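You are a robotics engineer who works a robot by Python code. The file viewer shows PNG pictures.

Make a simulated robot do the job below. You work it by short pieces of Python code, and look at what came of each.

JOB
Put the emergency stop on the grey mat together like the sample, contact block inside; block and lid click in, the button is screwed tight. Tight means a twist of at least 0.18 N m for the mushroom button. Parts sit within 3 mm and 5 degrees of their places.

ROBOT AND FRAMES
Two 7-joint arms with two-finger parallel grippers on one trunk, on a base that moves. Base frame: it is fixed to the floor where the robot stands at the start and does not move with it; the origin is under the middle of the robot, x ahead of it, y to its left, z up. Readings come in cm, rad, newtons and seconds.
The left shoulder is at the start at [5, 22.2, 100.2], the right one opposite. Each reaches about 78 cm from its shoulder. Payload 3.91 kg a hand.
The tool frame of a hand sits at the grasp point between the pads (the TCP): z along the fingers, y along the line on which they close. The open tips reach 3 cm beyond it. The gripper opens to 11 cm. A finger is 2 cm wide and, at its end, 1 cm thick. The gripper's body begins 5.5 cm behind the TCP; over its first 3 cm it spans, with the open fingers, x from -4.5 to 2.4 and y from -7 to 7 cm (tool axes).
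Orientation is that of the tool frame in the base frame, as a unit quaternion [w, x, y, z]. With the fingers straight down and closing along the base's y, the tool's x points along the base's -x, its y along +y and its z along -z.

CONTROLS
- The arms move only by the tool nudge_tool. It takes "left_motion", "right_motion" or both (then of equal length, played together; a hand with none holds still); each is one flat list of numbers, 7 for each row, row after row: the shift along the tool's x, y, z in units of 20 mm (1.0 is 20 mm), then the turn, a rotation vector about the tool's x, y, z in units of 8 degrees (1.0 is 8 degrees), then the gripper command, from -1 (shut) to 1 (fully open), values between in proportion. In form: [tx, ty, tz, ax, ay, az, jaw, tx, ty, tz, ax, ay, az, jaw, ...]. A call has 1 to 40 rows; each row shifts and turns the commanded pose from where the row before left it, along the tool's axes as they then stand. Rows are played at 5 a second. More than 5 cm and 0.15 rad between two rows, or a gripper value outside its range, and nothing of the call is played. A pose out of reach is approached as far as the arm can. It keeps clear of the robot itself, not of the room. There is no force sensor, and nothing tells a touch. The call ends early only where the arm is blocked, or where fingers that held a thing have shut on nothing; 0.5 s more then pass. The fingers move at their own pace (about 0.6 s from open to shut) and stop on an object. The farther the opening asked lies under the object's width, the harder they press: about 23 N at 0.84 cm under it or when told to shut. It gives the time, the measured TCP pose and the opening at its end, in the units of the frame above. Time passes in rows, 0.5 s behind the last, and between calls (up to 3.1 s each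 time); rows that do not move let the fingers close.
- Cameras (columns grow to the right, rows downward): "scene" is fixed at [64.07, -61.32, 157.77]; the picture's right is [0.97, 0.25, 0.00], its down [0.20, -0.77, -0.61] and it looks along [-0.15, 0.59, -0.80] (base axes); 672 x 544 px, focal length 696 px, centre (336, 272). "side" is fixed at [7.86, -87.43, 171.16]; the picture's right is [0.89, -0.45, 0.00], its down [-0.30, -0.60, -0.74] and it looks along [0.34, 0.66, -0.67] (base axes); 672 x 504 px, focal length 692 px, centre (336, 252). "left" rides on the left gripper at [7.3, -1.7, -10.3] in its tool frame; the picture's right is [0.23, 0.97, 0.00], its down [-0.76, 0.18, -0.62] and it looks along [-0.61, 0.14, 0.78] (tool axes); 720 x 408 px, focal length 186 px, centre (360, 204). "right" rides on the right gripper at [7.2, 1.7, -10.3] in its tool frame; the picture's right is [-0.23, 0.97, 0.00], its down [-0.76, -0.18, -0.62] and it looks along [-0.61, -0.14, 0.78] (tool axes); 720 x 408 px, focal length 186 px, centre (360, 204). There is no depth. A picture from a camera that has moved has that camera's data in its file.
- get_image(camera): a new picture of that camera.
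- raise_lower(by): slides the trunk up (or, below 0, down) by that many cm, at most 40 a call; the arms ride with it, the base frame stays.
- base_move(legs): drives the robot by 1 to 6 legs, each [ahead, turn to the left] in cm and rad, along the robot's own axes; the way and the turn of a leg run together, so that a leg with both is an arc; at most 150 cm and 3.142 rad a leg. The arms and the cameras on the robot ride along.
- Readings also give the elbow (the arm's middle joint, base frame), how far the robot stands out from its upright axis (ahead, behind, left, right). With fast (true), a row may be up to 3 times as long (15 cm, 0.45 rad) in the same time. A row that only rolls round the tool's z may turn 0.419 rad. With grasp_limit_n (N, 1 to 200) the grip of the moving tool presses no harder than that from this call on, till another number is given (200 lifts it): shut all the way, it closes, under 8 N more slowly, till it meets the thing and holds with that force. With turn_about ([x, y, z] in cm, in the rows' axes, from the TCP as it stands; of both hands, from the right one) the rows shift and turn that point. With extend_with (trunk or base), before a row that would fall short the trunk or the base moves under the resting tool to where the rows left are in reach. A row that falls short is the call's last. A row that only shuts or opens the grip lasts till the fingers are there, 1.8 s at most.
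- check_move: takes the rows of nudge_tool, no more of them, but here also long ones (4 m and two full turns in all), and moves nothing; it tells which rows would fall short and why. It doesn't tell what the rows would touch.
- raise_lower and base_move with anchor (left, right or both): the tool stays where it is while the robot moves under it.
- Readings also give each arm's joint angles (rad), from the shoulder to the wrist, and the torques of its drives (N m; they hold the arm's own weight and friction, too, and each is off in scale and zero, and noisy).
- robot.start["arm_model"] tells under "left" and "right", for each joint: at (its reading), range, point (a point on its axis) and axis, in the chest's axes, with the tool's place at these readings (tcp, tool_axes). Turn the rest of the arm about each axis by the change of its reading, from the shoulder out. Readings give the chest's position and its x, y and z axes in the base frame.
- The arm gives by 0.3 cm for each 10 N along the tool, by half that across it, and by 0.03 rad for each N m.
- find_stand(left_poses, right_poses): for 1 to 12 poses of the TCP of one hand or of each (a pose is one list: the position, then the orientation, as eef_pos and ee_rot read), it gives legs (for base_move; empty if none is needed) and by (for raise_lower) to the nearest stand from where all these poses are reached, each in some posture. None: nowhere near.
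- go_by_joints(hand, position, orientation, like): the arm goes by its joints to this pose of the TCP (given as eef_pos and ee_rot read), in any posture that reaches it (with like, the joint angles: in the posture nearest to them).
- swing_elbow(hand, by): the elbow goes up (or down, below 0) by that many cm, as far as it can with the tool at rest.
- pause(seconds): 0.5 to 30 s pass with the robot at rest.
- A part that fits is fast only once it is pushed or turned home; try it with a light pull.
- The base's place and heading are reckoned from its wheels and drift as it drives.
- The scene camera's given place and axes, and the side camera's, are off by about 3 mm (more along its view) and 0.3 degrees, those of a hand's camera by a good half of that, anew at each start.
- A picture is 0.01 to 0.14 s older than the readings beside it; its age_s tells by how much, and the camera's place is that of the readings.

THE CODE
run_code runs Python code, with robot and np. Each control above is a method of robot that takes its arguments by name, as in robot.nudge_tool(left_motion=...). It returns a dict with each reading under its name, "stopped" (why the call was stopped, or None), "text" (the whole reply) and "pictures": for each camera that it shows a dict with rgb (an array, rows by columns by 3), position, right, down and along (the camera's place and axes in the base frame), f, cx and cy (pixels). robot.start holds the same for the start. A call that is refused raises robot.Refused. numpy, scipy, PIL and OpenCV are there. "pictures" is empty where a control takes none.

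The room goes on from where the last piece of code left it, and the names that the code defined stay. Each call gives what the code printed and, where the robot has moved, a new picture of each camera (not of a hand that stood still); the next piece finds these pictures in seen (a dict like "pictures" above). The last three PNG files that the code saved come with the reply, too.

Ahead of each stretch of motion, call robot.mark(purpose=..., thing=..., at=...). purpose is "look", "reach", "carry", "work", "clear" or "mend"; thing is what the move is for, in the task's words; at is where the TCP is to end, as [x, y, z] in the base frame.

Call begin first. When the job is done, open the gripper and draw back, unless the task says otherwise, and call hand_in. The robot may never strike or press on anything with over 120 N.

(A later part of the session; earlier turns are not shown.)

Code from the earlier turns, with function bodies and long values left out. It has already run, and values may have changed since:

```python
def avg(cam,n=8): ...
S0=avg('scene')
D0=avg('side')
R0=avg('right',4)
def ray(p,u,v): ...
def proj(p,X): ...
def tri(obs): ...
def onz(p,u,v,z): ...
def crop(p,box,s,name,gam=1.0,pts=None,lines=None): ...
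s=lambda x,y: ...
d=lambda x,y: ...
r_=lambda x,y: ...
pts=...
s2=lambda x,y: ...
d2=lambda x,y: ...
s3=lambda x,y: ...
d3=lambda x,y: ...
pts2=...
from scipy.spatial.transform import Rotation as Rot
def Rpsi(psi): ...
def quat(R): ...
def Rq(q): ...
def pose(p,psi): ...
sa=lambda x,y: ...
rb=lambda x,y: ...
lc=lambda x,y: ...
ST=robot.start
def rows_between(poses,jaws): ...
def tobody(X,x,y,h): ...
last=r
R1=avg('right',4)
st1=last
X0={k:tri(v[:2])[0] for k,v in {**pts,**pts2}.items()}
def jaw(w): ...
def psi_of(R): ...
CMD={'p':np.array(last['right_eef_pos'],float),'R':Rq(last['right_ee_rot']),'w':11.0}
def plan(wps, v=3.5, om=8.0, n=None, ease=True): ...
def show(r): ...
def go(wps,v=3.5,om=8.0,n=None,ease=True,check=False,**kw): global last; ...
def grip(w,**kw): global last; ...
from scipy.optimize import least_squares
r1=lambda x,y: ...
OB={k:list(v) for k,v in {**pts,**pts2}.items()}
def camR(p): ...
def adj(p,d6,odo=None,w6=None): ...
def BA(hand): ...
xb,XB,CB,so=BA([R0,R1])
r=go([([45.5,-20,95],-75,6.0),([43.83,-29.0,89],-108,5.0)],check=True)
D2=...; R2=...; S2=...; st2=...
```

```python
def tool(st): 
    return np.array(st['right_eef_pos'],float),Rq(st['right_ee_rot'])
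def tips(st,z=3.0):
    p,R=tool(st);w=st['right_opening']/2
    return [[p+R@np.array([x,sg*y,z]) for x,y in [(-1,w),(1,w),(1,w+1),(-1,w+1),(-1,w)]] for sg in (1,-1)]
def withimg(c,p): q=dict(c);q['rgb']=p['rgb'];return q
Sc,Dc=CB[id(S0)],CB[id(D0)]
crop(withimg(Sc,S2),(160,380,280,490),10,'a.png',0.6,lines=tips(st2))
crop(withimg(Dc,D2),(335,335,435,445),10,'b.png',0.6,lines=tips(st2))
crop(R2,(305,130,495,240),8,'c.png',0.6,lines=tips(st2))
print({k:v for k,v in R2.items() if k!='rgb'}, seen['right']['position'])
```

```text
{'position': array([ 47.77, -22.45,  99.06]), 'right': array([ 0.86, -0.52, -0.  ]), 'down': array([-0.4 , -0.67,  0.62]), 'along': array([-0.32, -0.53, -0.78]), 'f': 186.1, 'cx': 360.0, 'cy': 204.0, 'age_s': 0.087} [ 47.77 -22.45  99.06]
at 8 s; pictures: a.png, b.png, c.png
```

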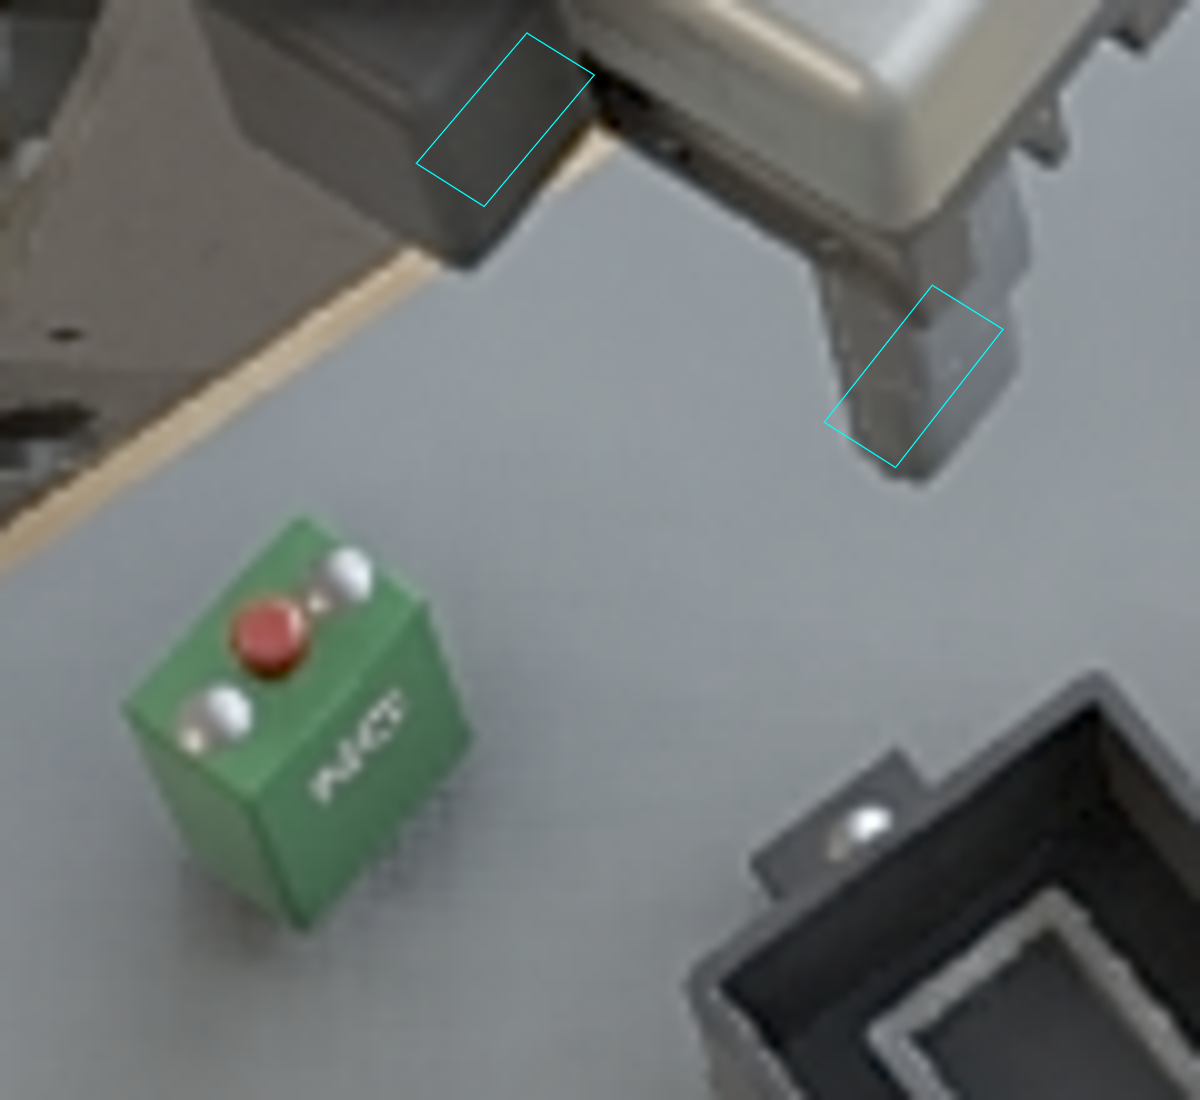

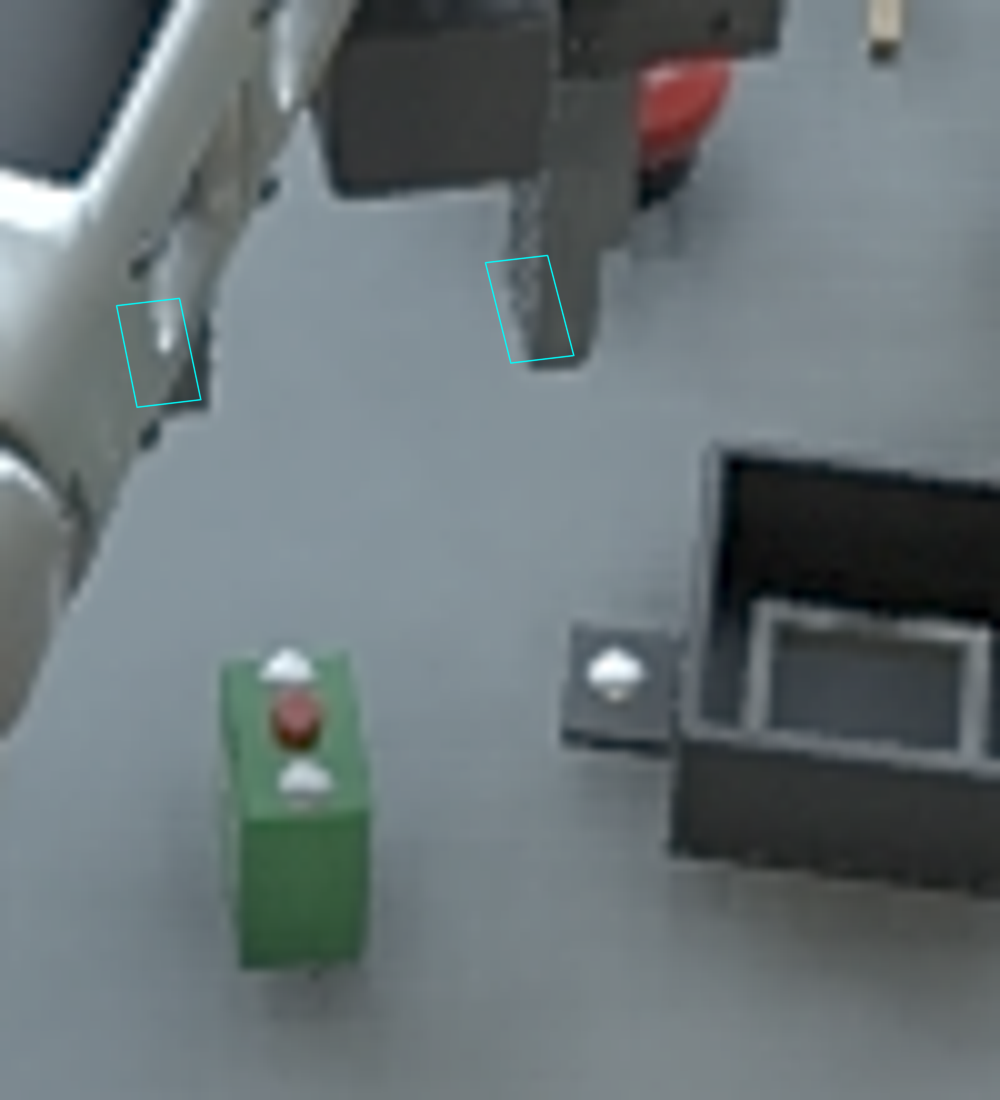

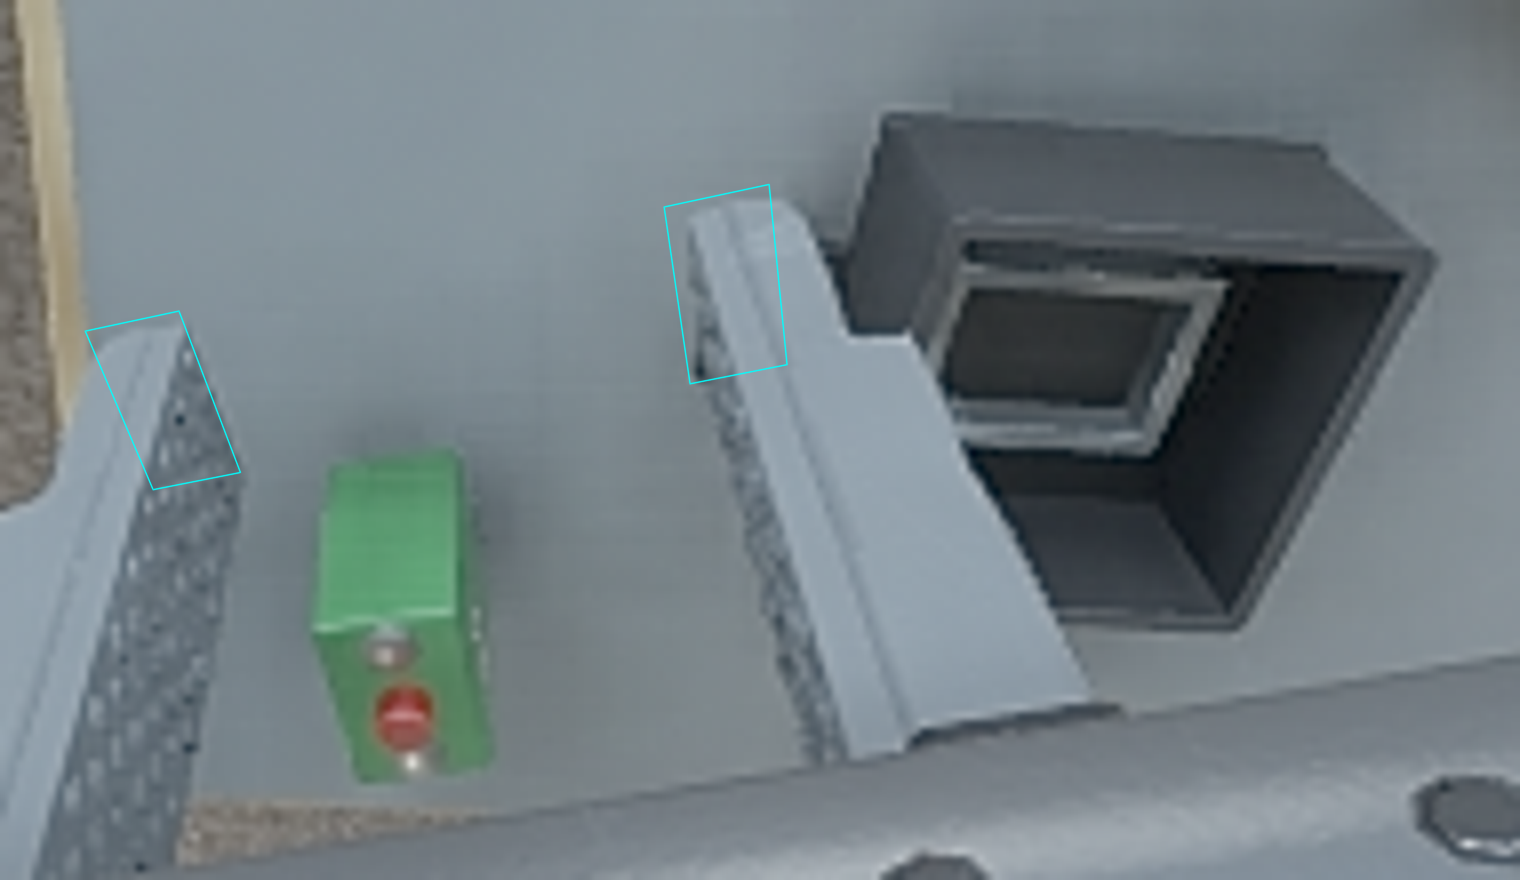

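```python
from scipy.ndimage import map_coordinates, gaussian_filter
def Rz(a): 
    a=np.radians(a);return np.array([[np.cos(a),-np.sin(a),0],[np.sin(a),np.cos(a),0],[0,0,1]])
PM=dict(z0=79.78,bx=49.87,by=-35.38,byaw=-35.0,ba=2.8,bh=3.0,bi=2.5,ro1=1.85,ro2=1.35,ri1=1.55,ri2=1.05,rz=1.0,
 lx=59.58,ly=-30.95,lyaw=-23,la=2.9,lh=3.0,lb=0.2,nr=1.0,nh=1.05,kx=40,ky=-34,kyaw=70,k1=1.5,k2=1.0,kh=3.75,fx=1.0,fd=0.05,fz=3.0)
for n_,v_ in zip(['S','D','H'],[np.zeros(6),np.zeros(6),xb[12:18]]):
    for i in range(6): PM[n_+str(i)]=v_[i]
sS=lambda x,y:(Sc,160+x/10,380+y/10); dS=lambda x,y:(Dc,335+x/10,335+y/10)
N=[tri([sS(*a),dS(*b)])[0] for a,b in [((302,513),(221,665)),((428,598),(348,651)),((252,798),(372,808)),((121,708),(243,822))]]
print(N); c=np.mean(N,0); PM['kx'],PM['ky']=c[:2]; e=N[0]+N[1]-N[2]-N[3]; PM['kyaw']=np.degrees(np.arctan2(e[1],e[0])); print(c,PM['kyaw'])
VIEWS={}
def addview(name,p,kind,st=None):
    VIEWS[name]=dict(p=p,kind=kind,st=st,im=gaussian_filter(255*(np.asarray(p['rgb'],float)/255)**1.0,(0.5,0.5,0)))
    if kind=='H':
        for i in range(6): PM.setdefault(name+'_'+str(i),0.)
def cam(name,P=None):
    P=P or PM; v=VIEWS[name]; k=v['kind']
    return adj(v['p'],np.array([P[k+str(i)] for i in range(6)]),None,np.array([P[name+'_'+str(i)] for i in range(6)]) if k=='H' else None)
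addview('S2',withimg(Sc,S2),'S');addview('D2',withimg(Dc,D2),'D');addview('R1',R1,'H',st1);addview('R2',R2,'H',st2)
SG=[(-1,1),(1,1),(1,-1),(-1,-1)]
def rect(cx,cy,yaw,a,b,z): 
    return np.array([[sx*a,sy*b,0] for sx,sy in SG])@Rz(yaw).T+[cx,cy,z]
def MP(P):
    o={};z=P['z0'];B=(P['bx'],P['by'],P['byaw']);L=(P['lx'],P['ly'],P['lyaw']);K=(P['kx'],P['ky'],P['kyaw'])
    for n_,r in dict(bt=rect(*B,P['ba'],P['ba'],z+P['bh']),bb=rect(*B,P['ba'],P['ba'],z),bi=rect(*B,P['bi'],P['bi'],z+P['bh']),ro=rect(*B,P['ro1'],P['ro2'],z+P['rz']),ri=rect(*B,P['ri1'],P['ri2'],z+P['rz']),
        lt=rect(*L,P['la'],P['la'],z+P['lh']),lb=rect(*L,P['la'],P['la'],z+P['lb']),kt=rect(*K,P['k1'],P['k2'],z+P['kh']),kb=rect(*K,P['k1'],P['k2'],z)).items():
        for i in range(4): o[n_+str(i)]=r[i]
    return o
PO=[]
def addpts(view,box,s_,d_):
    for k,(x,y) in d_.items(): PO.append((view,k,np.array([box[0]+x/s_,box[1]+y/s_])))
addpts('S2',(210,390),8,dict(bt0=(478,455),bt1=(722,750),bt2=(395,1020),bt3=(150,708),bb2=(405,1100),ro0=(445,630),ro1=(603,820),ro2=(450,947),ro3=(292,748)))
addpts('D2',(350,355),10,dict(bt0=(560,240),bt1=(918,277),bt2=(905,580),bt3=(528,535),bb2=(888,700),bb3=(519,655),ro0=(605,400),ro1=(843,428)))
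addpts('S2',(290,370),8,dict(lt0=(515,495),lt1=(845,735),lt2=(600,1052),lt3=(266,800),lb2=(592,1120)))
addpts('D2',(375,320),10,dict(lt0=(630,215),lt1=(975,197),lt2=(1052,468),lt3=(698,492),lb2=(1025,575)))
addpts('S2',(160,380),10,dict(kt1=(302,513),kt2=(428,598),kt3=(252,798),kt0=(121,708),kb3=(303,937),kb2=(475,740)))
addpts('D2',(335,335),10,dict(kt1=(221,665),kt2=(348,651),kt3=(372,808),kt0=(243,822),kb0=(240,971),kb3=(363,958)))
addpts('R1',(120,25),5,dict(bt1=(219,373),bt2=(52,247),bt3=(90,127),bb0=(326,262),lt1=(421,617),lt2=(279,545),lt3=(293,438)))
addpts('R2',(305,130),8,dict(bt0=(950,215),bt1=(1440,255),bt2=(1243,630),bb0=(885,113),bb1=(1322,146),ro0=(962,263),ro1=(1228,282),ro2=(1155,452),kt1=(313,630),kt2=(458,610),kt0=(358,783),kb1=(330,467),kb2=(457,449)))
addpts('R2',(180,60),4,dict(lt3=(1308,280),lb3=(1238,240)))
# fingertip inner corners (sx, sy)
FO=[('R2',1,-1,(305+186/8,130+322/8)),('R2',-1,-1,(305+245/8,130+482/8)),('R2',1,1,(305+688/8,130+212/8)),('R1',1,-1,(180+457/4,60+468/4)),('R1',-1,-1,(180+487/4,60+541/4)),('R1',1,1,(180+1008/4,60+353/4)),('R1',-1,1,(180+1005/4,60+440/4))]
PRI={}
for k in 'SD':
    for i,s_ in enumerate([.4,.4,.5,.3,.3,.3]): PRI[k+str(i)]=(0,s_)
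for i,s_ in enumerate([.17,.17,.25,.17,.17,.17]): PRI['H'+str(i)]=(0,s_)
PRI.update(fx=(1.0,.04),fd=(0.05,.05),fz=(3.0,.08))
def prior(k):
    if k in PRI: return PRI[k]
    if '_' in k: return (0,.04 if int(k[-1])<3 else .08)
def fingerpt(view,sx,sy,P):
    v=VIEWS[view];p,R=tool(v['st']); return p+R@np.array([sx*P['fx'],sy*(v['st']['right_opening']/2+P['fd']),P['fz']])
EO=[]
def fit(free,usepts=0.6,views=None):
    def res(x):
        P=dict(PM);P.update(zip(free,x));M=MP(P);C={n:cam(n,P) for n in VIEWS};o=[]
        if usepts:
            for v,k,uv in PO: o.append((proj(C[v],M[k])-uv)/usepts)
        for v,sx,sy,uv in FO: o.append((proj(adj(VIEWS[v]['p'],np.array([P['H%d'%i] for i in range(6)])),fingerpt(v,sx,sy,P))-uv)/0.5)
        for v,a,b,q in EO:
            A,B=proj(C[v],M[a]),proj(C[v],M[b]);t=(B-A)/np.linalg.norm(B-A);o.append(((q-A)@[-t[1],t[0]])/(0.25*np.sqrt(len(q)/2)))
        o.append([(P[k]-prior(k)[0])/prior(k)[1] for k in free if prior(k)])
        o.append([(P[k]-PM[k])/2 for k in free])
        return np.concatenate(o)
    so=least_squares(res,[PM[k] for k in free],loss='soft_l1');PM.update(zip(free,so.x))
    sd=np.sqrt(np.diag(np.linalg.inv(so.jac.T@so.jac)))
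    print('cost %.1f'%so.cost,' '.join('%s=%.2f(%.2f)'%(k,PM[k],e) for k,e in zip(free,sd)))
fit(list(PM))
def wire(M,names):
    L=[]
    for n in names:
        if len(n)==2: L.append([M[n+str(i%4)] for i in range(5)])
        else: L+=[[M[n[:2]+str(i)],M[n[2:]+str(i)]] for i in range(4)]
    return L
W=wire(MP(PM),['bt','bb','ro','lt','lb','kt','kb'])
crop(cam('R2'),(305,0,655,240),4.5,'a.png',0.6,lines=W+tips(st2))
```

```text
[array([ 39.96, -32.24,  83.48]), array([ 41.78, -32.91,  83.59]), array([ 40.75, -35.59,  83.57]), array([ 38.91, -34.96,  83.55])]
[ 40.35 -33.92  83.55] 68.90310982574903
cost 20.7 z0=80.31(0.19) bx=49.72(0.06) by=-35.22(0.10) byaw=-34.93(0.30) ba=2.83(0.02) bh=3.10(0.07) bi=2.50(2.00) ro1=1.82(0.03) ro2=1.34(0.03) ri1=1.55(2.00) ri2=1.05(2.00) rz=1.05(0.08) lx=59.36(0.08) ly=-30.84(0.10) lyaw=-22.85(0.41) la=2.87(0.02) lh=3.15(0.09) lb=0.48(0.11) nr=1.00(2.00) nh=1.05(2.00) kx=40.24(0.07) ky=-33.79(0.10) kyaw=69.26(0.69) k1=1.44(0.02) k2=0.96(0.02) kh=3.86(0.07) fx=0.97(0.02) fd=0.07(0.04) fz=3.01(0.08) S0=-0.13(0.29) S1=-0.13(0.32) S2=-0.03(0.33) S3=0.20(0.23) S4=-0.01(0.20) S5=0.01(0.20) D0=-0.04(0.31) D1=-0.11(0.35) D2=0.12(0.42) D3=0.15(0.19) D4=-0.03(0.17) D5=0.08(0.22) H0=-0.09(0.05) H1=-0.07(0.06) H2=-0.20(0.13) H3=-0.06(0.15) H4=-0.01(0.13) H5=-0.16(0.12) R1_0=0.00(0.04) R1_1=0.00(0.04) R1_2=0.00(0.04) R1_3=-0.00(0.07) R1_4=-0.01(0.08) R1_5=0.01(0.08) R2_0=-0.00(0.04) R2_1=-0.00(0.04) R2_2=-0.00(0.04) R2_3=-0.00(0.08) R2_4=0.01(0.08) R2_5=0.01(0.08)
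at 8 s; pictures: a.png
```

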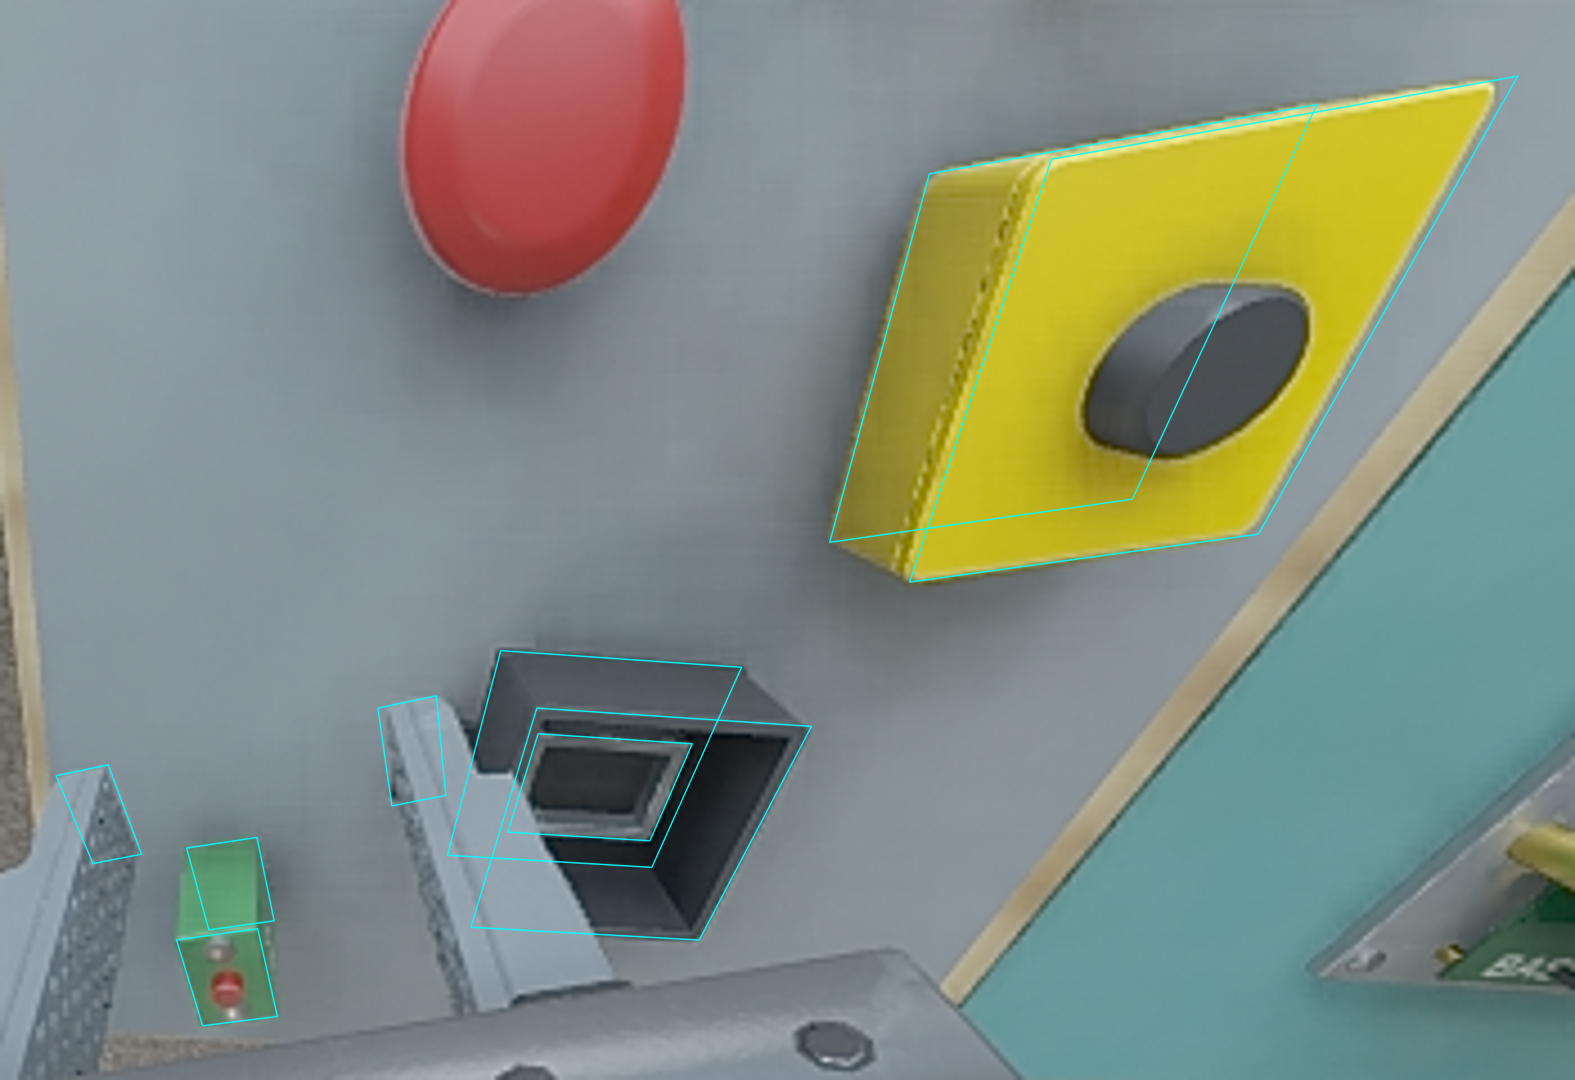

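```python
def sync(r,a=1.0):
    p,R=tool(r); CMD['p']=CMD['p']+a*(p-CMD['p']); CMD['R']=CMD['R']@Rot.from_rotvec(a*Rot.from_matrix(CMD['R'].T@R).as_rotvec()).as_matrix()
    CMD['psi']+= (psi_of(CMD['R'])-CMD['psi']+180)%360-180
sync(last)
robot.mark(purpose='reach',thing='contact block',at=[40.25,-33.8,85.5])
go([([40.25,-33.8,88.0],-110.7,4.6)],v=2.5)
R3=avg('right',6); S3=avg('scene',4); D3=avg('side',4); st3=last
addview('R3',R3,'H',st3);addview('S3',withimg(Sc,S3),'S',st3);addview('D3',withimg(Dc,D3),'D',st3)
crop(cam('R3'),(300,80,580,230),5.5,'a.png',0.6,lines=W+tips(st3))
```

```text
t 9.6 stop None pos [40.28, -33.89, 88.47] err [ 0.03 -0.09  0.47] psi -110.36 tilt [0. 0.] open 4.59
   q [1.847, 2.288, -1.803, 2.283, -1.723, 1.67, -0.73] tau [-0.72, -2.23, 5.29, 1.19, -0.02, -0.03, 0.17] elb [14.25, -45.45, 104.77] chest 110.27
at 10 s; pictures: scene, right, side, a.png
```

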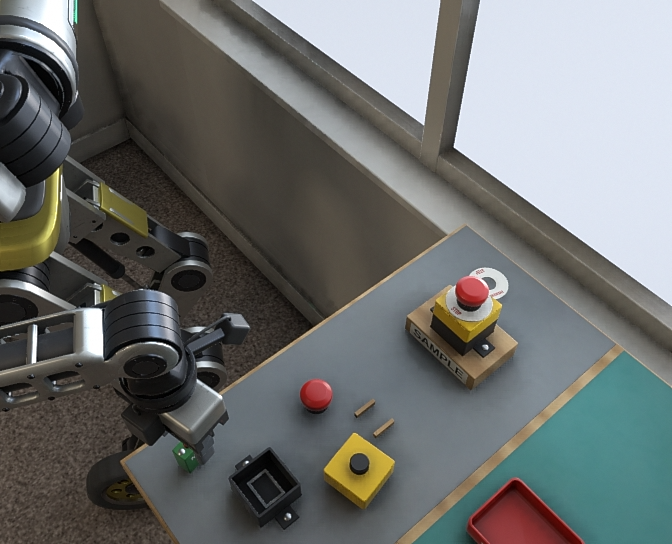

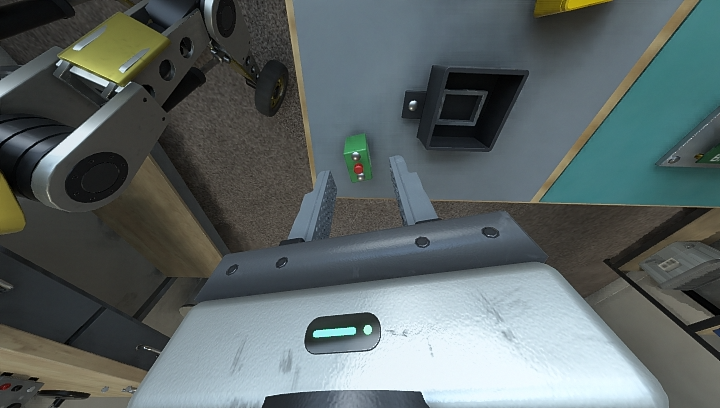

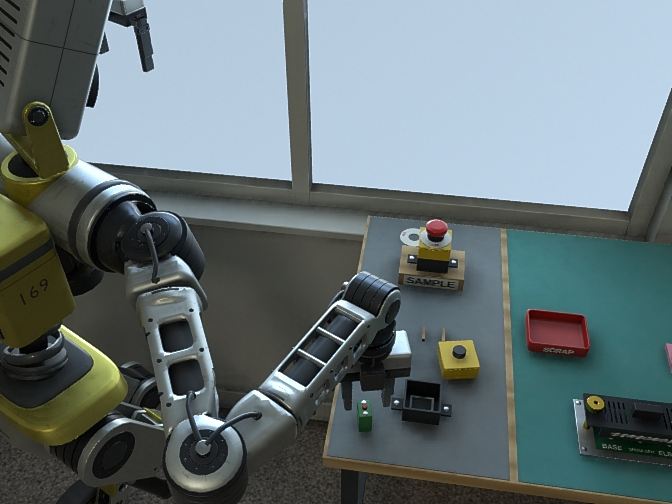

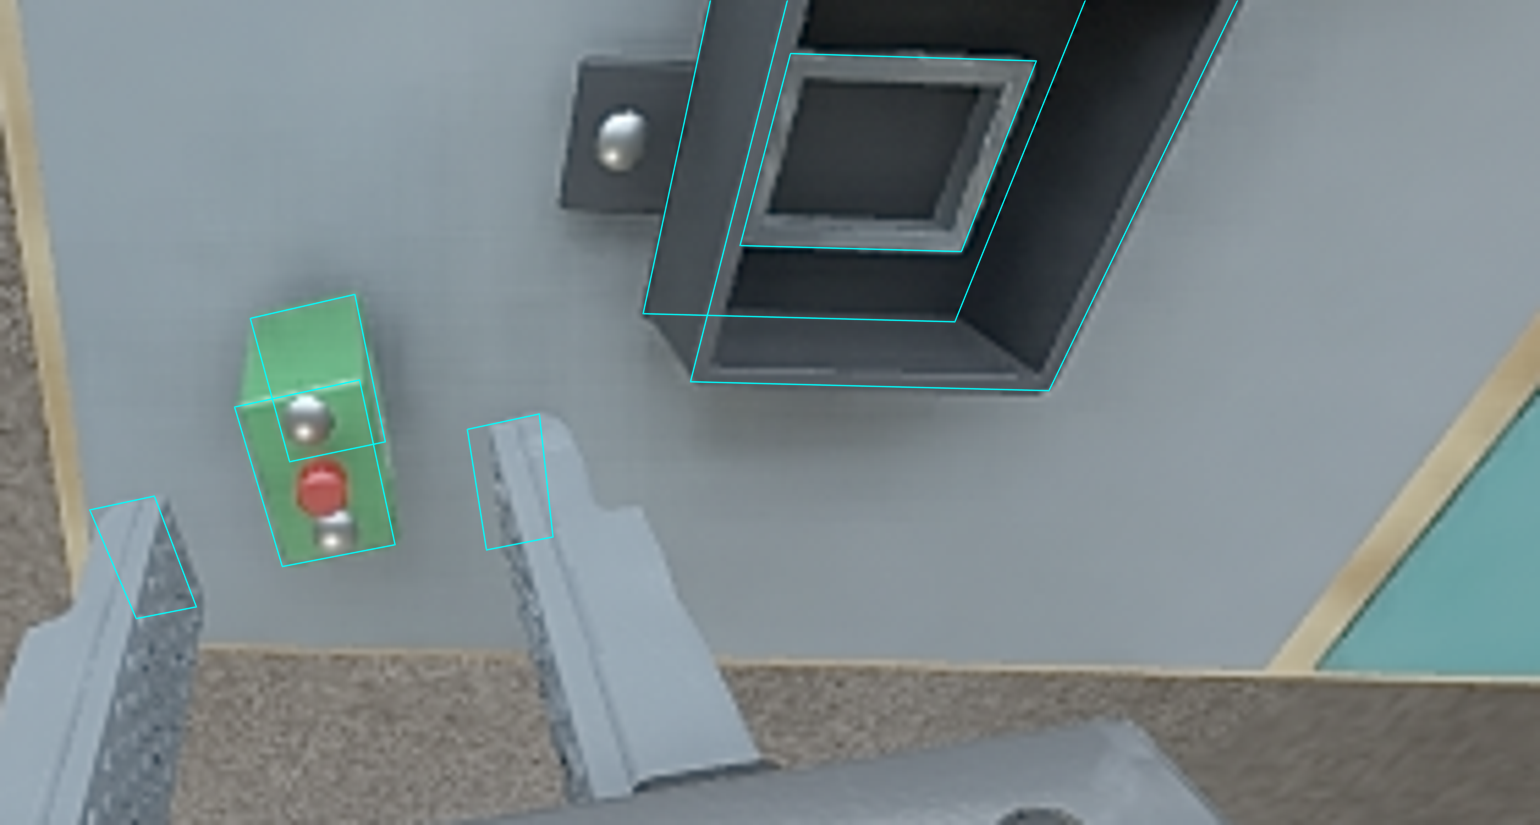

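```python
np.set_printoptions(precision=3,suppress=True)
for n,p,st in [('R0',R0,ST),('R1',R1,st1),('R2',R2,st2),('R3',R3,st3)]:
    for q in (p,st['pictures'].get('right')):
        if q is None: continue
        tp,R=tool(st); print(n,R.T@(q['position']-tp),(R.T@camR(q)).T.ravel(),q['position'],st['right_ee_rot'])
crop(cam('R3'),(300,120,440,220),10,'a.png',0.7)
crop(cam('D3'),(330,360,430,440),12,'b.png',0.6,lines=tips(st3))
crop(cam('R3'),(395,55,535,160),10,'c.png',0.5)
```

```text
R0 [  7.17   1.73 -10.32] [-0.228  0.974 -0.001 -0.761 -0.179 -0.623 -0.607 -0.142  0.782] [ 30.39 -12.94 116.78] [0.0, 0.0, 1.0, 0.0]
R0 [  7.17   1.73 -10.32] [-0.228  0.974 -0.001 -0.761 -0.179 -0.623 -0.607 -0.142  0.782] [ 30.39 -12.94 116.78] [0.0, 0.0, 1.0, 0.0]
R1 [  7.219   1.583 -10.33 ] [-0.227  0.974 -0.003 -0.761 -0.179 -0.624 -0.608 -0.139  0.781] [ 36.82   3.21 126.86] [0.0, -0.235, 0.972, -0.001]
R2 [  7.343   1.716 -10.431] [-0.226  0.974 -0.    -0.761 -0.177 -0.624 -0.608 -0.141  0.781] [ 47.77 -22.45  99.06] [-0.002, 0.809, 0.587, 0.002]
R3 [  7.214   1.877 -10.23 ] [-0.229  0.974 -0.002 -0.761 -0.18  -0.623 -0.607 -0.141  0.782] [ 44.55 -27.78  98.7 ] [0.0, 0.821, 0.571, 0.0]
at 10 s; pictures: a.png, b.png, c.png
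```

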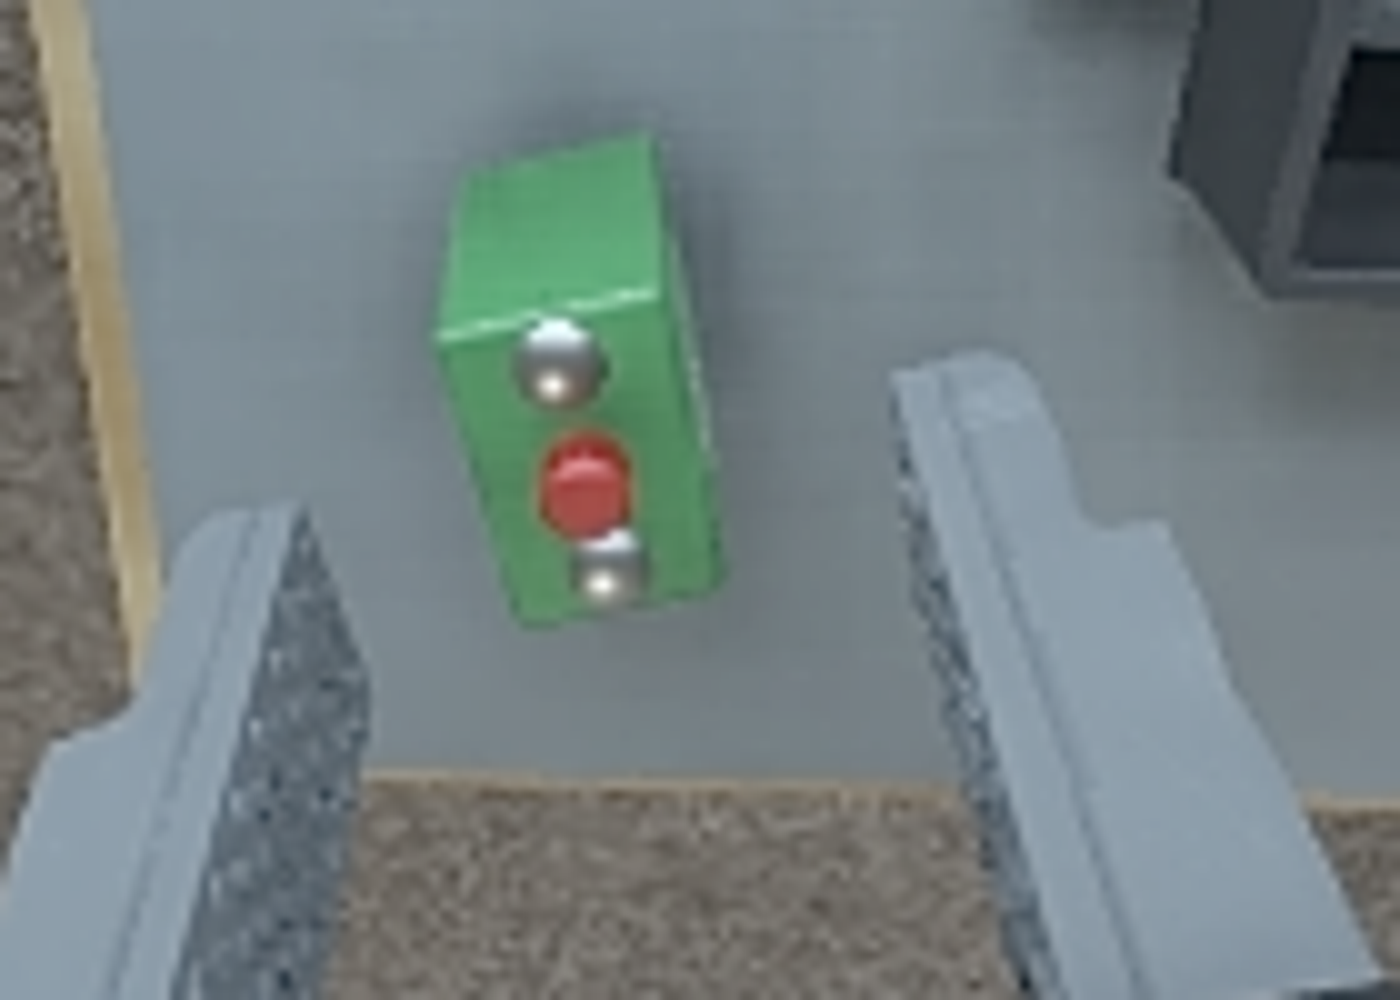

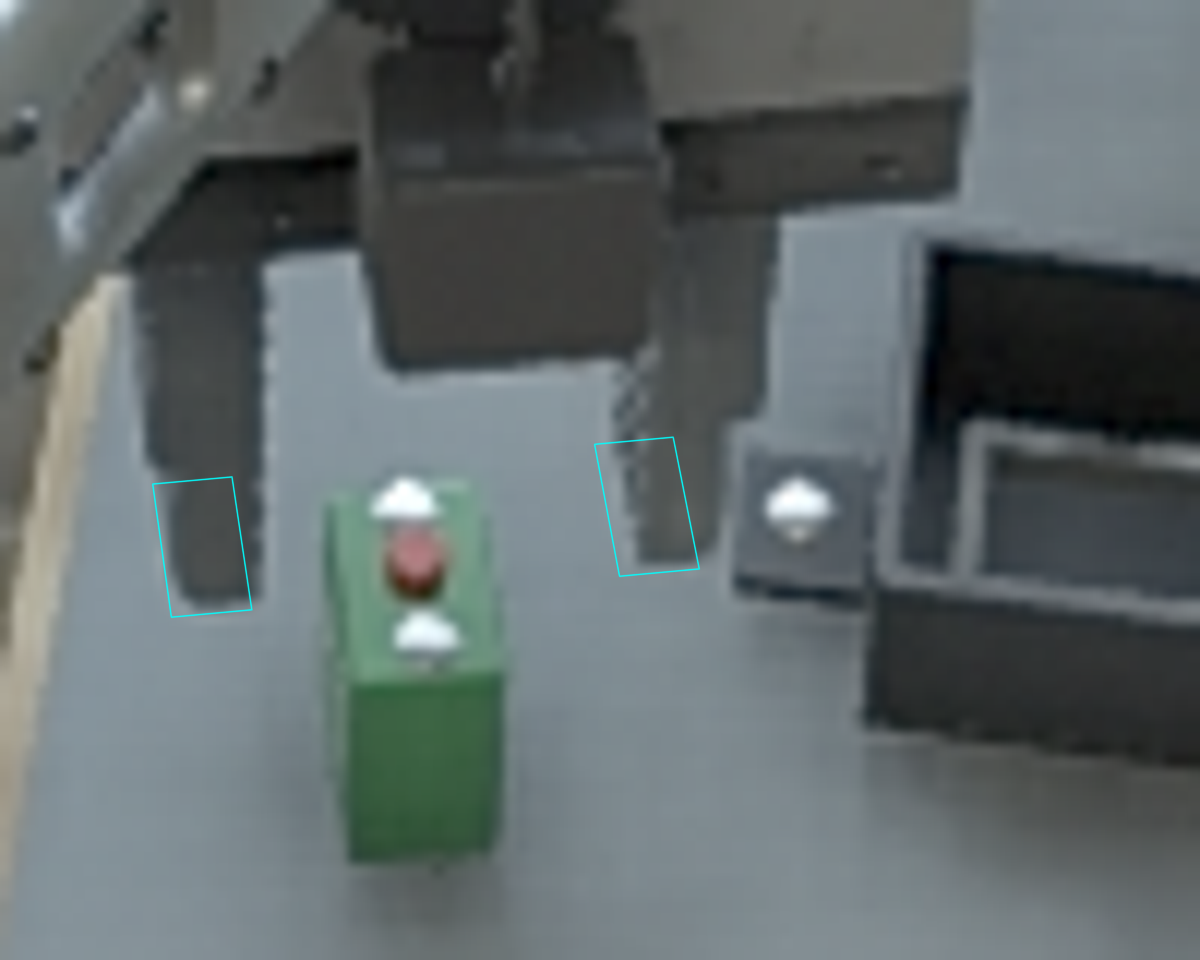

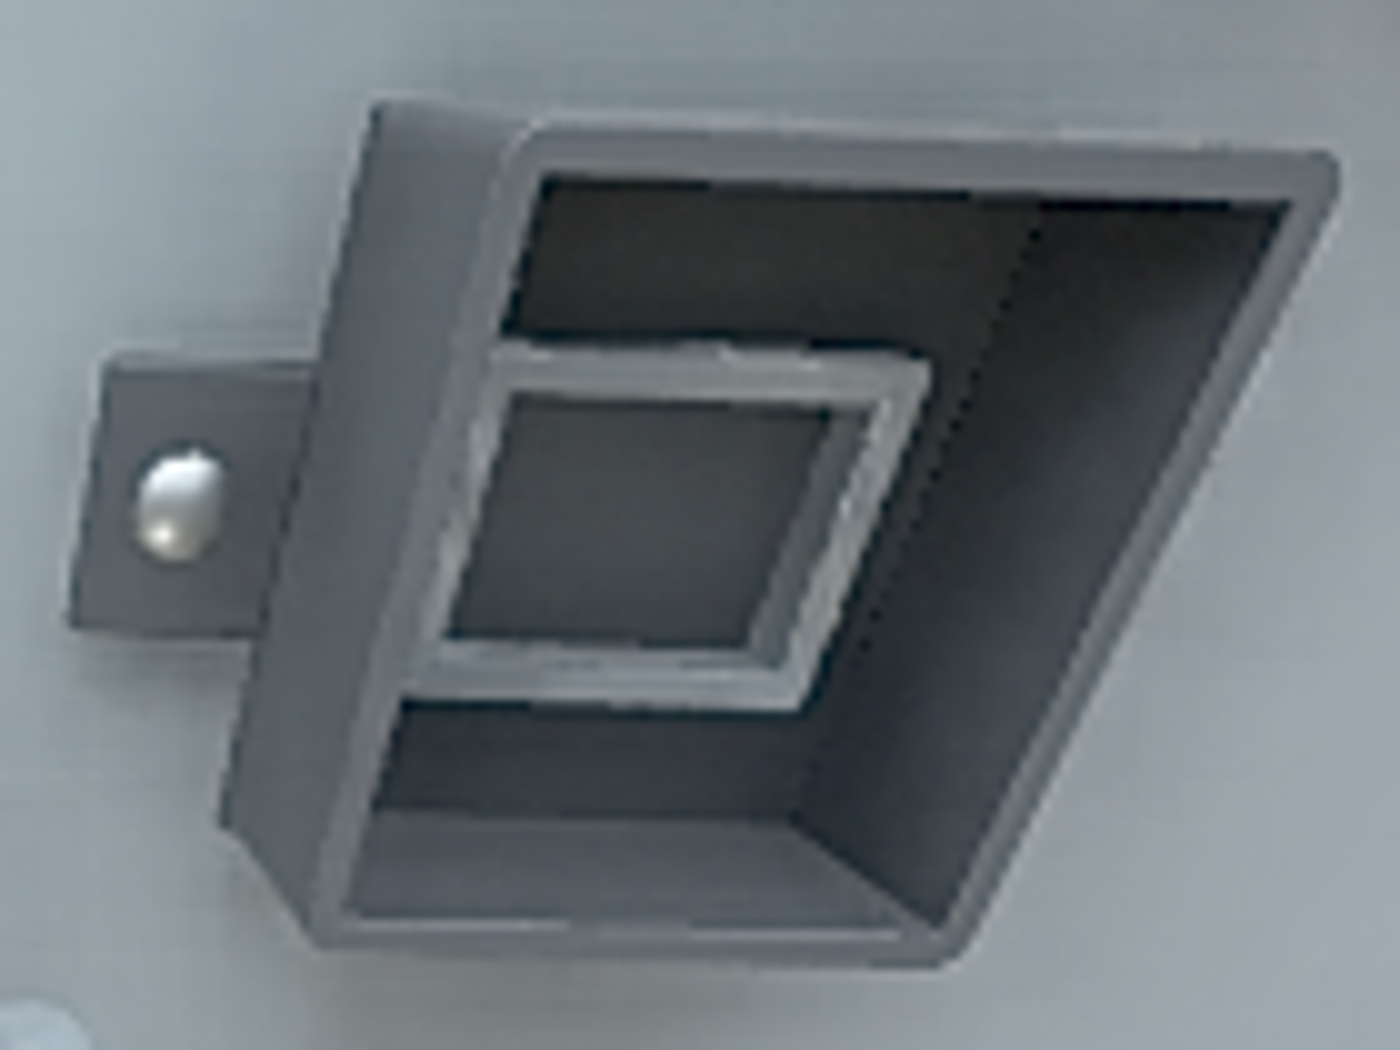

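```python
CT=np.array([7.18,1.73,-10.31]); CM=Rot.from_matrix([tool(st)[1].T@camR(p) for p,st in [(R0,ST),(R1,st1),(R2,st2),(R3,st3)]]).mean().as_matrix()
def vtool(view,P=None):
    p=VIEWS[view]['p']; R=camR(p)@CM.T; o=np.array(p['position'],float)
    if P is not None:
        w=np.array([P[view+'_%d'%i] for i in range(6)]); o=o+w[:3]; R=Rot.from_rotvec(np.radians(w[3:])).as_matrix()@R
    return o-R@CT,R
def fingerpt(view,sx,sy,P,ex=0):
    p,R=vtool(view,P); return p+R@np.array([sx*P['fx'],sy*(VIEWS[view]['st']['right_opening']/2+P['fd']+ex),P['fz']])
def tipsv(view): return [[fingerpt(view,sx,sy,PM,ex) for sx,ex in [(-1,0),(1,0),(1,1),(-1,1),(-1,0)]] for sy in (1,-1)]
FO=[(v,v,a,b,c) for v,a,b,c in FO]
FO+=[('R3','R3',1,-1,(330.4,169.8)),('R3','R3',-1,-1,(337.3,188.8)),('R3','R3',1,1,(389.0,157.3)),
     ('D3','R3',-1,-1,(330+257/12,360+600/12)),('D3','R3',-1,1,(330+638/12,360+567/12)),('D2','R2',-1,1,(335+52.8,335+37.0)),('D2','R2',-1,-1,(335+20.9,335+40.8)),('S2','R2',-1,1,(160+85.2,380+44.8))]
def prior(k):
    if k in PRI: return PRI[k]
    if '_' in k: return (0,.06 if int(k[-1])<3 else .1)
def edge(view,a,b,t0=.12,t1=.88,rng=1.6,M=None,sign=0,g=0.6):
    M=M or MP(PM);c=cam(view);A,B=proj(c,M[a]),proj(c,M[b]);L=np.linalg.norm(B-A);t=(B-A)/L;n=np.array([-t[1],t[0]])
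    ts=np.linspace(t0,t1,max(4,int(L*(t1-t0)/1.5)));ss=np.arange(-rng,rng+.01,.1);im=VIEWS[view]['im'];out=[]
    for tt in ts:
        q=A+tt*(B-A)+ss[:,None]*n
        sm=lambda q:np.stack([map_coordinates(im[...,ch],[q[:,1]-.5,q[:,0]-.5],order=1) for ch in range(3)],1)
        gr=np.linalg.norm(sm(q+.7*n)-sm(q-.7*n),axis=1);i=gr.argmax()
        if 0<i<len(ss)-1 and gr[i]>8:
            w=np.clip(gr-0.75*gr[i],0,None)*(abs(ss-ss[i])<1.0); out.append((q*w[:,None]).sum(0)/w.sum())
    if len(out)>=3: EO.append((view,a,b,np.array(out)))
    else: print('no edge',view,a,b)
def fit(free,usepts=0.7,pr=None):
    def res(x):
        P=dict(PM);P.update(zip(free,x));M=MP(P);C={n:cam(n,P) for n in VIEWS};o=[]
        for v,k,uv in PO: o.append((proj(C[v],M[k])-uv)/usepts)
        for v,hv,sx,sy,uv in FO: o.append((proj(C[v],fingerpt(hv,sx,sy,P))-uv)/0.5)
        for v,a,b,q in EO:
            A,B=proj(C[v],M[a]),proj(C[v],M[b]);t=(B-A)/np.linalg.norm(B-A);o.append(((q-A)@[-t[1],t[0]])/(0.3*np.sqrt(len(q)/2)))
        for f in XO: o.append(f(P,C))
        o.append([(P[k]-prior(k)[0])/prior(k)[1] for k in free if prior(k)])
        o.append([(P[k]-PM[k])/2 for k in free])
        return np.concatenate(o)
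    so=least_squares(res,[PM[k] for k in free],loss='soft_l1',max_nfev=25);PM.update(zip(free,so.x))
    sd=np.sqrt(np.diag(np.linalg.inv(so.jac.T@so.jac)))
    print('cost %.1f'%so.cost,' '.join('%s=%.2f(%.2f)'%(k,PM[k],e) for k,e in zip(free,sd) if (pr is None or pr(k))))
XO=[]
addpts('R3',(300,120),10,dict(kt1=(436,338),kt2=(660,288),kt3=(722,592),kt0=(520,632),kb1=(463,175),kb2=(652,130)))
addpts('R3',(395,55),10,dict(bb0=(372,100),bt1=(1362,152),bt2=(955,972),bt3=(315,948),bb3=(218,822),bi0=(543,177),bi1=(1295,203),bi2=(940,935),ro1=(935,355),ro2=(800,708),ri0=(510,393),ri1=(880,408)))
fit(list(PM),pr=lambda k:False)
for v,es in {'R3':['kb1 kb2','kt1 kt0','kb1 kt1','kt0 kt3','bb0 bb3','bt0 bt1','bt1 bt2','bt2 bt3','bi0 bi1','bi1 bi2','bi0 bi3','ro1 ro2','ro2 ro3','ri0 ri1','ri0 ri3'],
 'R2':['kb1 kb2','kt1 kt0','kb1 kt1','bb0 bb1','bb1 bt1','bt1 bt2','bi0 bi1','bi1 bi2','lb0 lb3','lb3 lt3','lt2 lt3','lt1 lt2','lb0 lb1'],
 'S2':['kt0 kt1','kb0 kb3','kb3 kb2','kt0 kb0','kt2 kb2','bt0 bt1','bi0 bi1','bi0 bi3','ro0 ro3','ri0 ri3','lt0 lt1','lt0 lt3','lb2 lb3','lb1 lb2'],
 'D2':['kb0 kb3','kt3 kb3','kt2 kt3','bb2 bb3','bb2 bt2','bi0 bi1','lt0 lt1','lt1 lt2','lb2 lb3','lb0 lb3'],
 'R1':['bt1 bt2','bt2 bt3','bb0 bb1','lt1 lt2','lt2 lt3','lb0 lb3','lb0 lb1']}.items():
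    for e in es: edge(v,*e.split(),rng=2.5 if e[0]=='l' else 1.5)
fit(list(PM))
for v in ['R2','R3']: print(vtool(v)[0],vtool(v,PM)[0],psi_of(vtool(v,PM)[1]),np.degrees(vtool(v,PM)[1][:2,2]))
W=wire(MP(PM),['bt','bb','ro','ri','lt','lb','kt','kb'])
crop(cam('R3'),(300,55,580,205),5.5,'a.png',0.6,lines=W+tipsv('R3'))
```

```text
cost 22.6 
cost 71.6 z0=80.22(0.10) bx=49.64(0.05) by=-35.20(0.06) byaw=-35.24(0.19) ba=2.85(0.01) bh=3.17(0.03) bi=2.58(0.01) ro1=1.85(0.02) ro2=1.35(0.02) ri1=1.52(0.02) ri2=1.03(0.02) rz=1.05(0.04) lx=59.31(0.07) ly=-30.83(0.06) lyaw=-22.93(0.26) la=2.87(0.01) lh=3.14(0.05) lb=0.44(0.05) nr=1.00(2.00) nh=1.05(2.00) kx=40.19(0.05) ky=-33.78(0.05) kyaw=69.11(0.46) k1=1.45(0.01) k2=0.96(0.01) kh=3.95(0.04) fx=0.94(0.02) fd=0.06(0.02) fz=3.00(0.08) S0=-0.12(0.26) S1=-0.08(0.29) S2=0.07(0.25) S3=0.21(0.21) S4=-0.02(0.18) S5=0.14(0.16) D0=-0.13(0.30) D1=-0.02(0.32) D2=0.18(0.33) D3=0.17(0.17) D4=-0.01(0.16) D5=0.11(0.18) H0=-0.20(0.03) H1=-0.06(0.06) H2=-0.14(0.08) H3=0.08(0.12) H4=0.05(0.11) H5=-0.15(0.11) R1_0=-0.01(0.06) R1_1=0.02(0.06) R1_2=0.00(0.06) R1_3=0.02(0.09) R1_4=0.02(0.09) R1_5=0.02(0.09) R2_0=0.01(0.05) R2_1=-0.03(0.05) R2_2=-0.00(0.05) R2_3=-0.01(0.09) R2_4=-0.04(0.09) R2_5=0.02(0.08) R3_0=-0.00(0.05) R3_1=0.01(0.05) R3_2=0.00(0.05) R3_3=0.01(0.09) R3_4=0.04(0.10) R3_5=-0.00(0.09)
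[ 43.9   -28.688  88.718] [ 43.922 -28.725  88.713] -107.97725251579338 [0.001 0.302]
[ 40.427 -33.899  88.385] [ 40.418 -33.888  88.389] -110.4278590987228 [-0.018  0.044]
at 10 s; pictures: a.png
```

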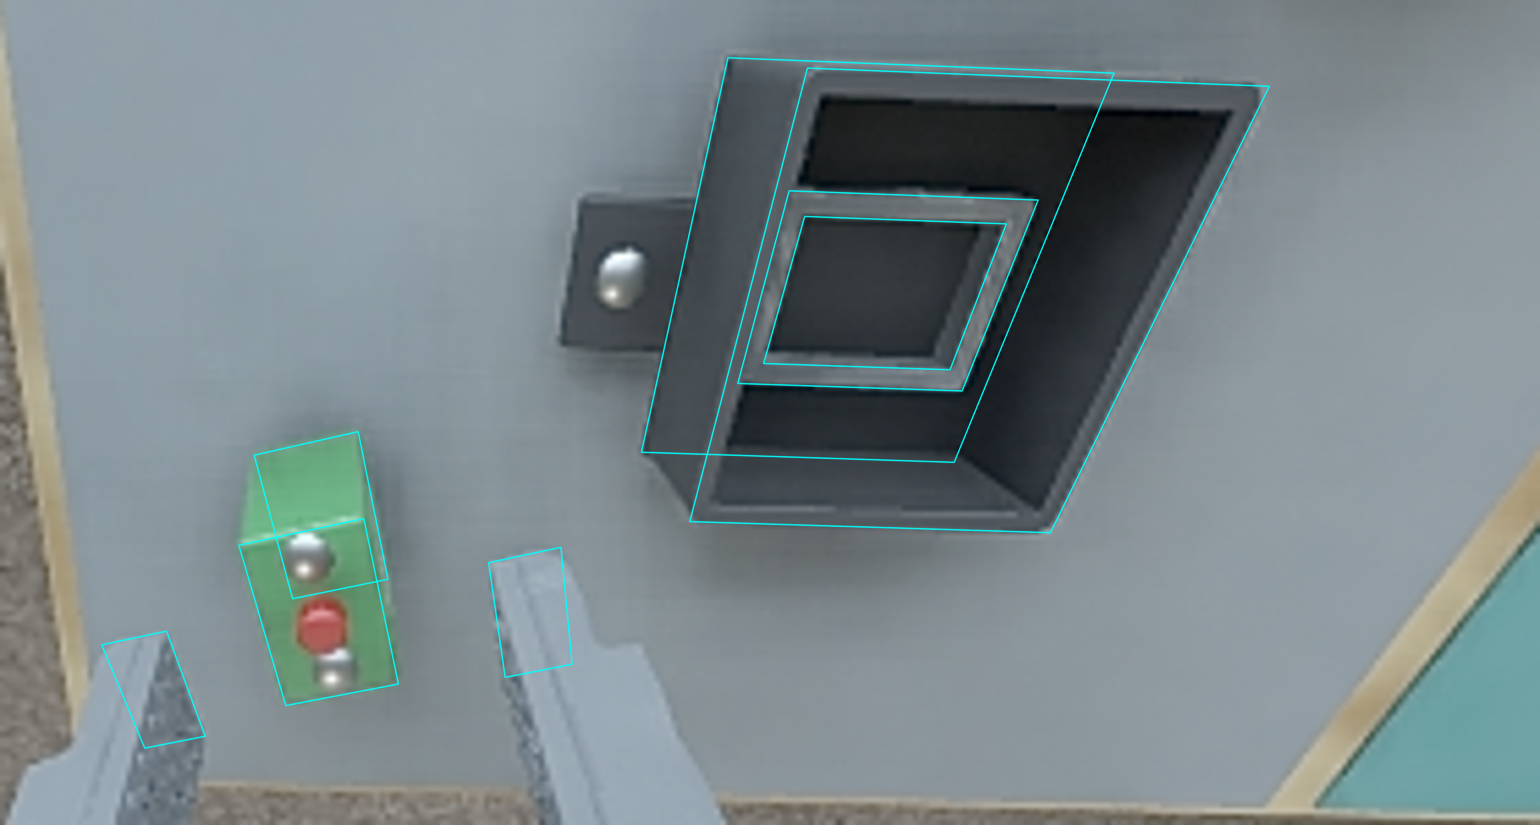

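```python
CMD.update(p=np.array([40.35,-33.9,88.4]),psi=-110.45,R=Rpsi(-110.45))
go([([40.19,-33.78,85.55],-110.9,3.4)],v=1.5)
grip(0)
def snap(n,fixed=True,k=6):
    g=globals(); g['R%d'%n]=avg('right',k); g['st%d'%n]=last; addview('R%d'%n,g['R%d'%n],'H',last)
    if fixed:
        addview('S%d'%n,withimg(Sc,avg('scene',4)),'S',last);addview('D%d'%n,withimg(Dc,avg('side',4)),'D',last)
    p,R=vtool('R%d'%n); print('view',n,p,p-CMD['p'],'psi %.2f'%psi_of(R),np.degrees(R[:2,2]))
snap(4)
crop(cam('R4'),(300,110,440,220),10,'a.png',0.6,lines=W+tipsv('R4'))
```

```text
t 11.0 stop None pos [39.98, -33.93, 85.43] err [-0.21 -0.15 -0.12] psi -111.03 tilt [ 0.065 -0.094] open 3.32
   q [1.822, 2.295, -1.908, 2.274, -1.792, 1.567, -0.721] tau [-0.61, -2.97, 5.55, 0.91, 0.05, -0.06, 0.19] elb [13.38, -45.41, 104.77] chest 110.27
t 11.6 stop None pos [39.99, -33.93, 85.43] err [-0.2  -0.15 -0.12] psi -111.03 tilt [ 0.065 -0.094] open 1.9
   q [1.822, 2.293, -1.908, 2.274, -1.792, 1.569, -0.721] tau [-0.5, -2.37, 5.41, 1.13, 0.05, -0.01, 0.2] elb [13.68, -45.59, 104.89] chest 110.27
view 4 [ 40.092 -33.825  85.555] [-0.098 -0.045  0.005] psi -110.96 [-0.138 -0.046]
at 12 s; pictures: scene, right, side, a.png
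```

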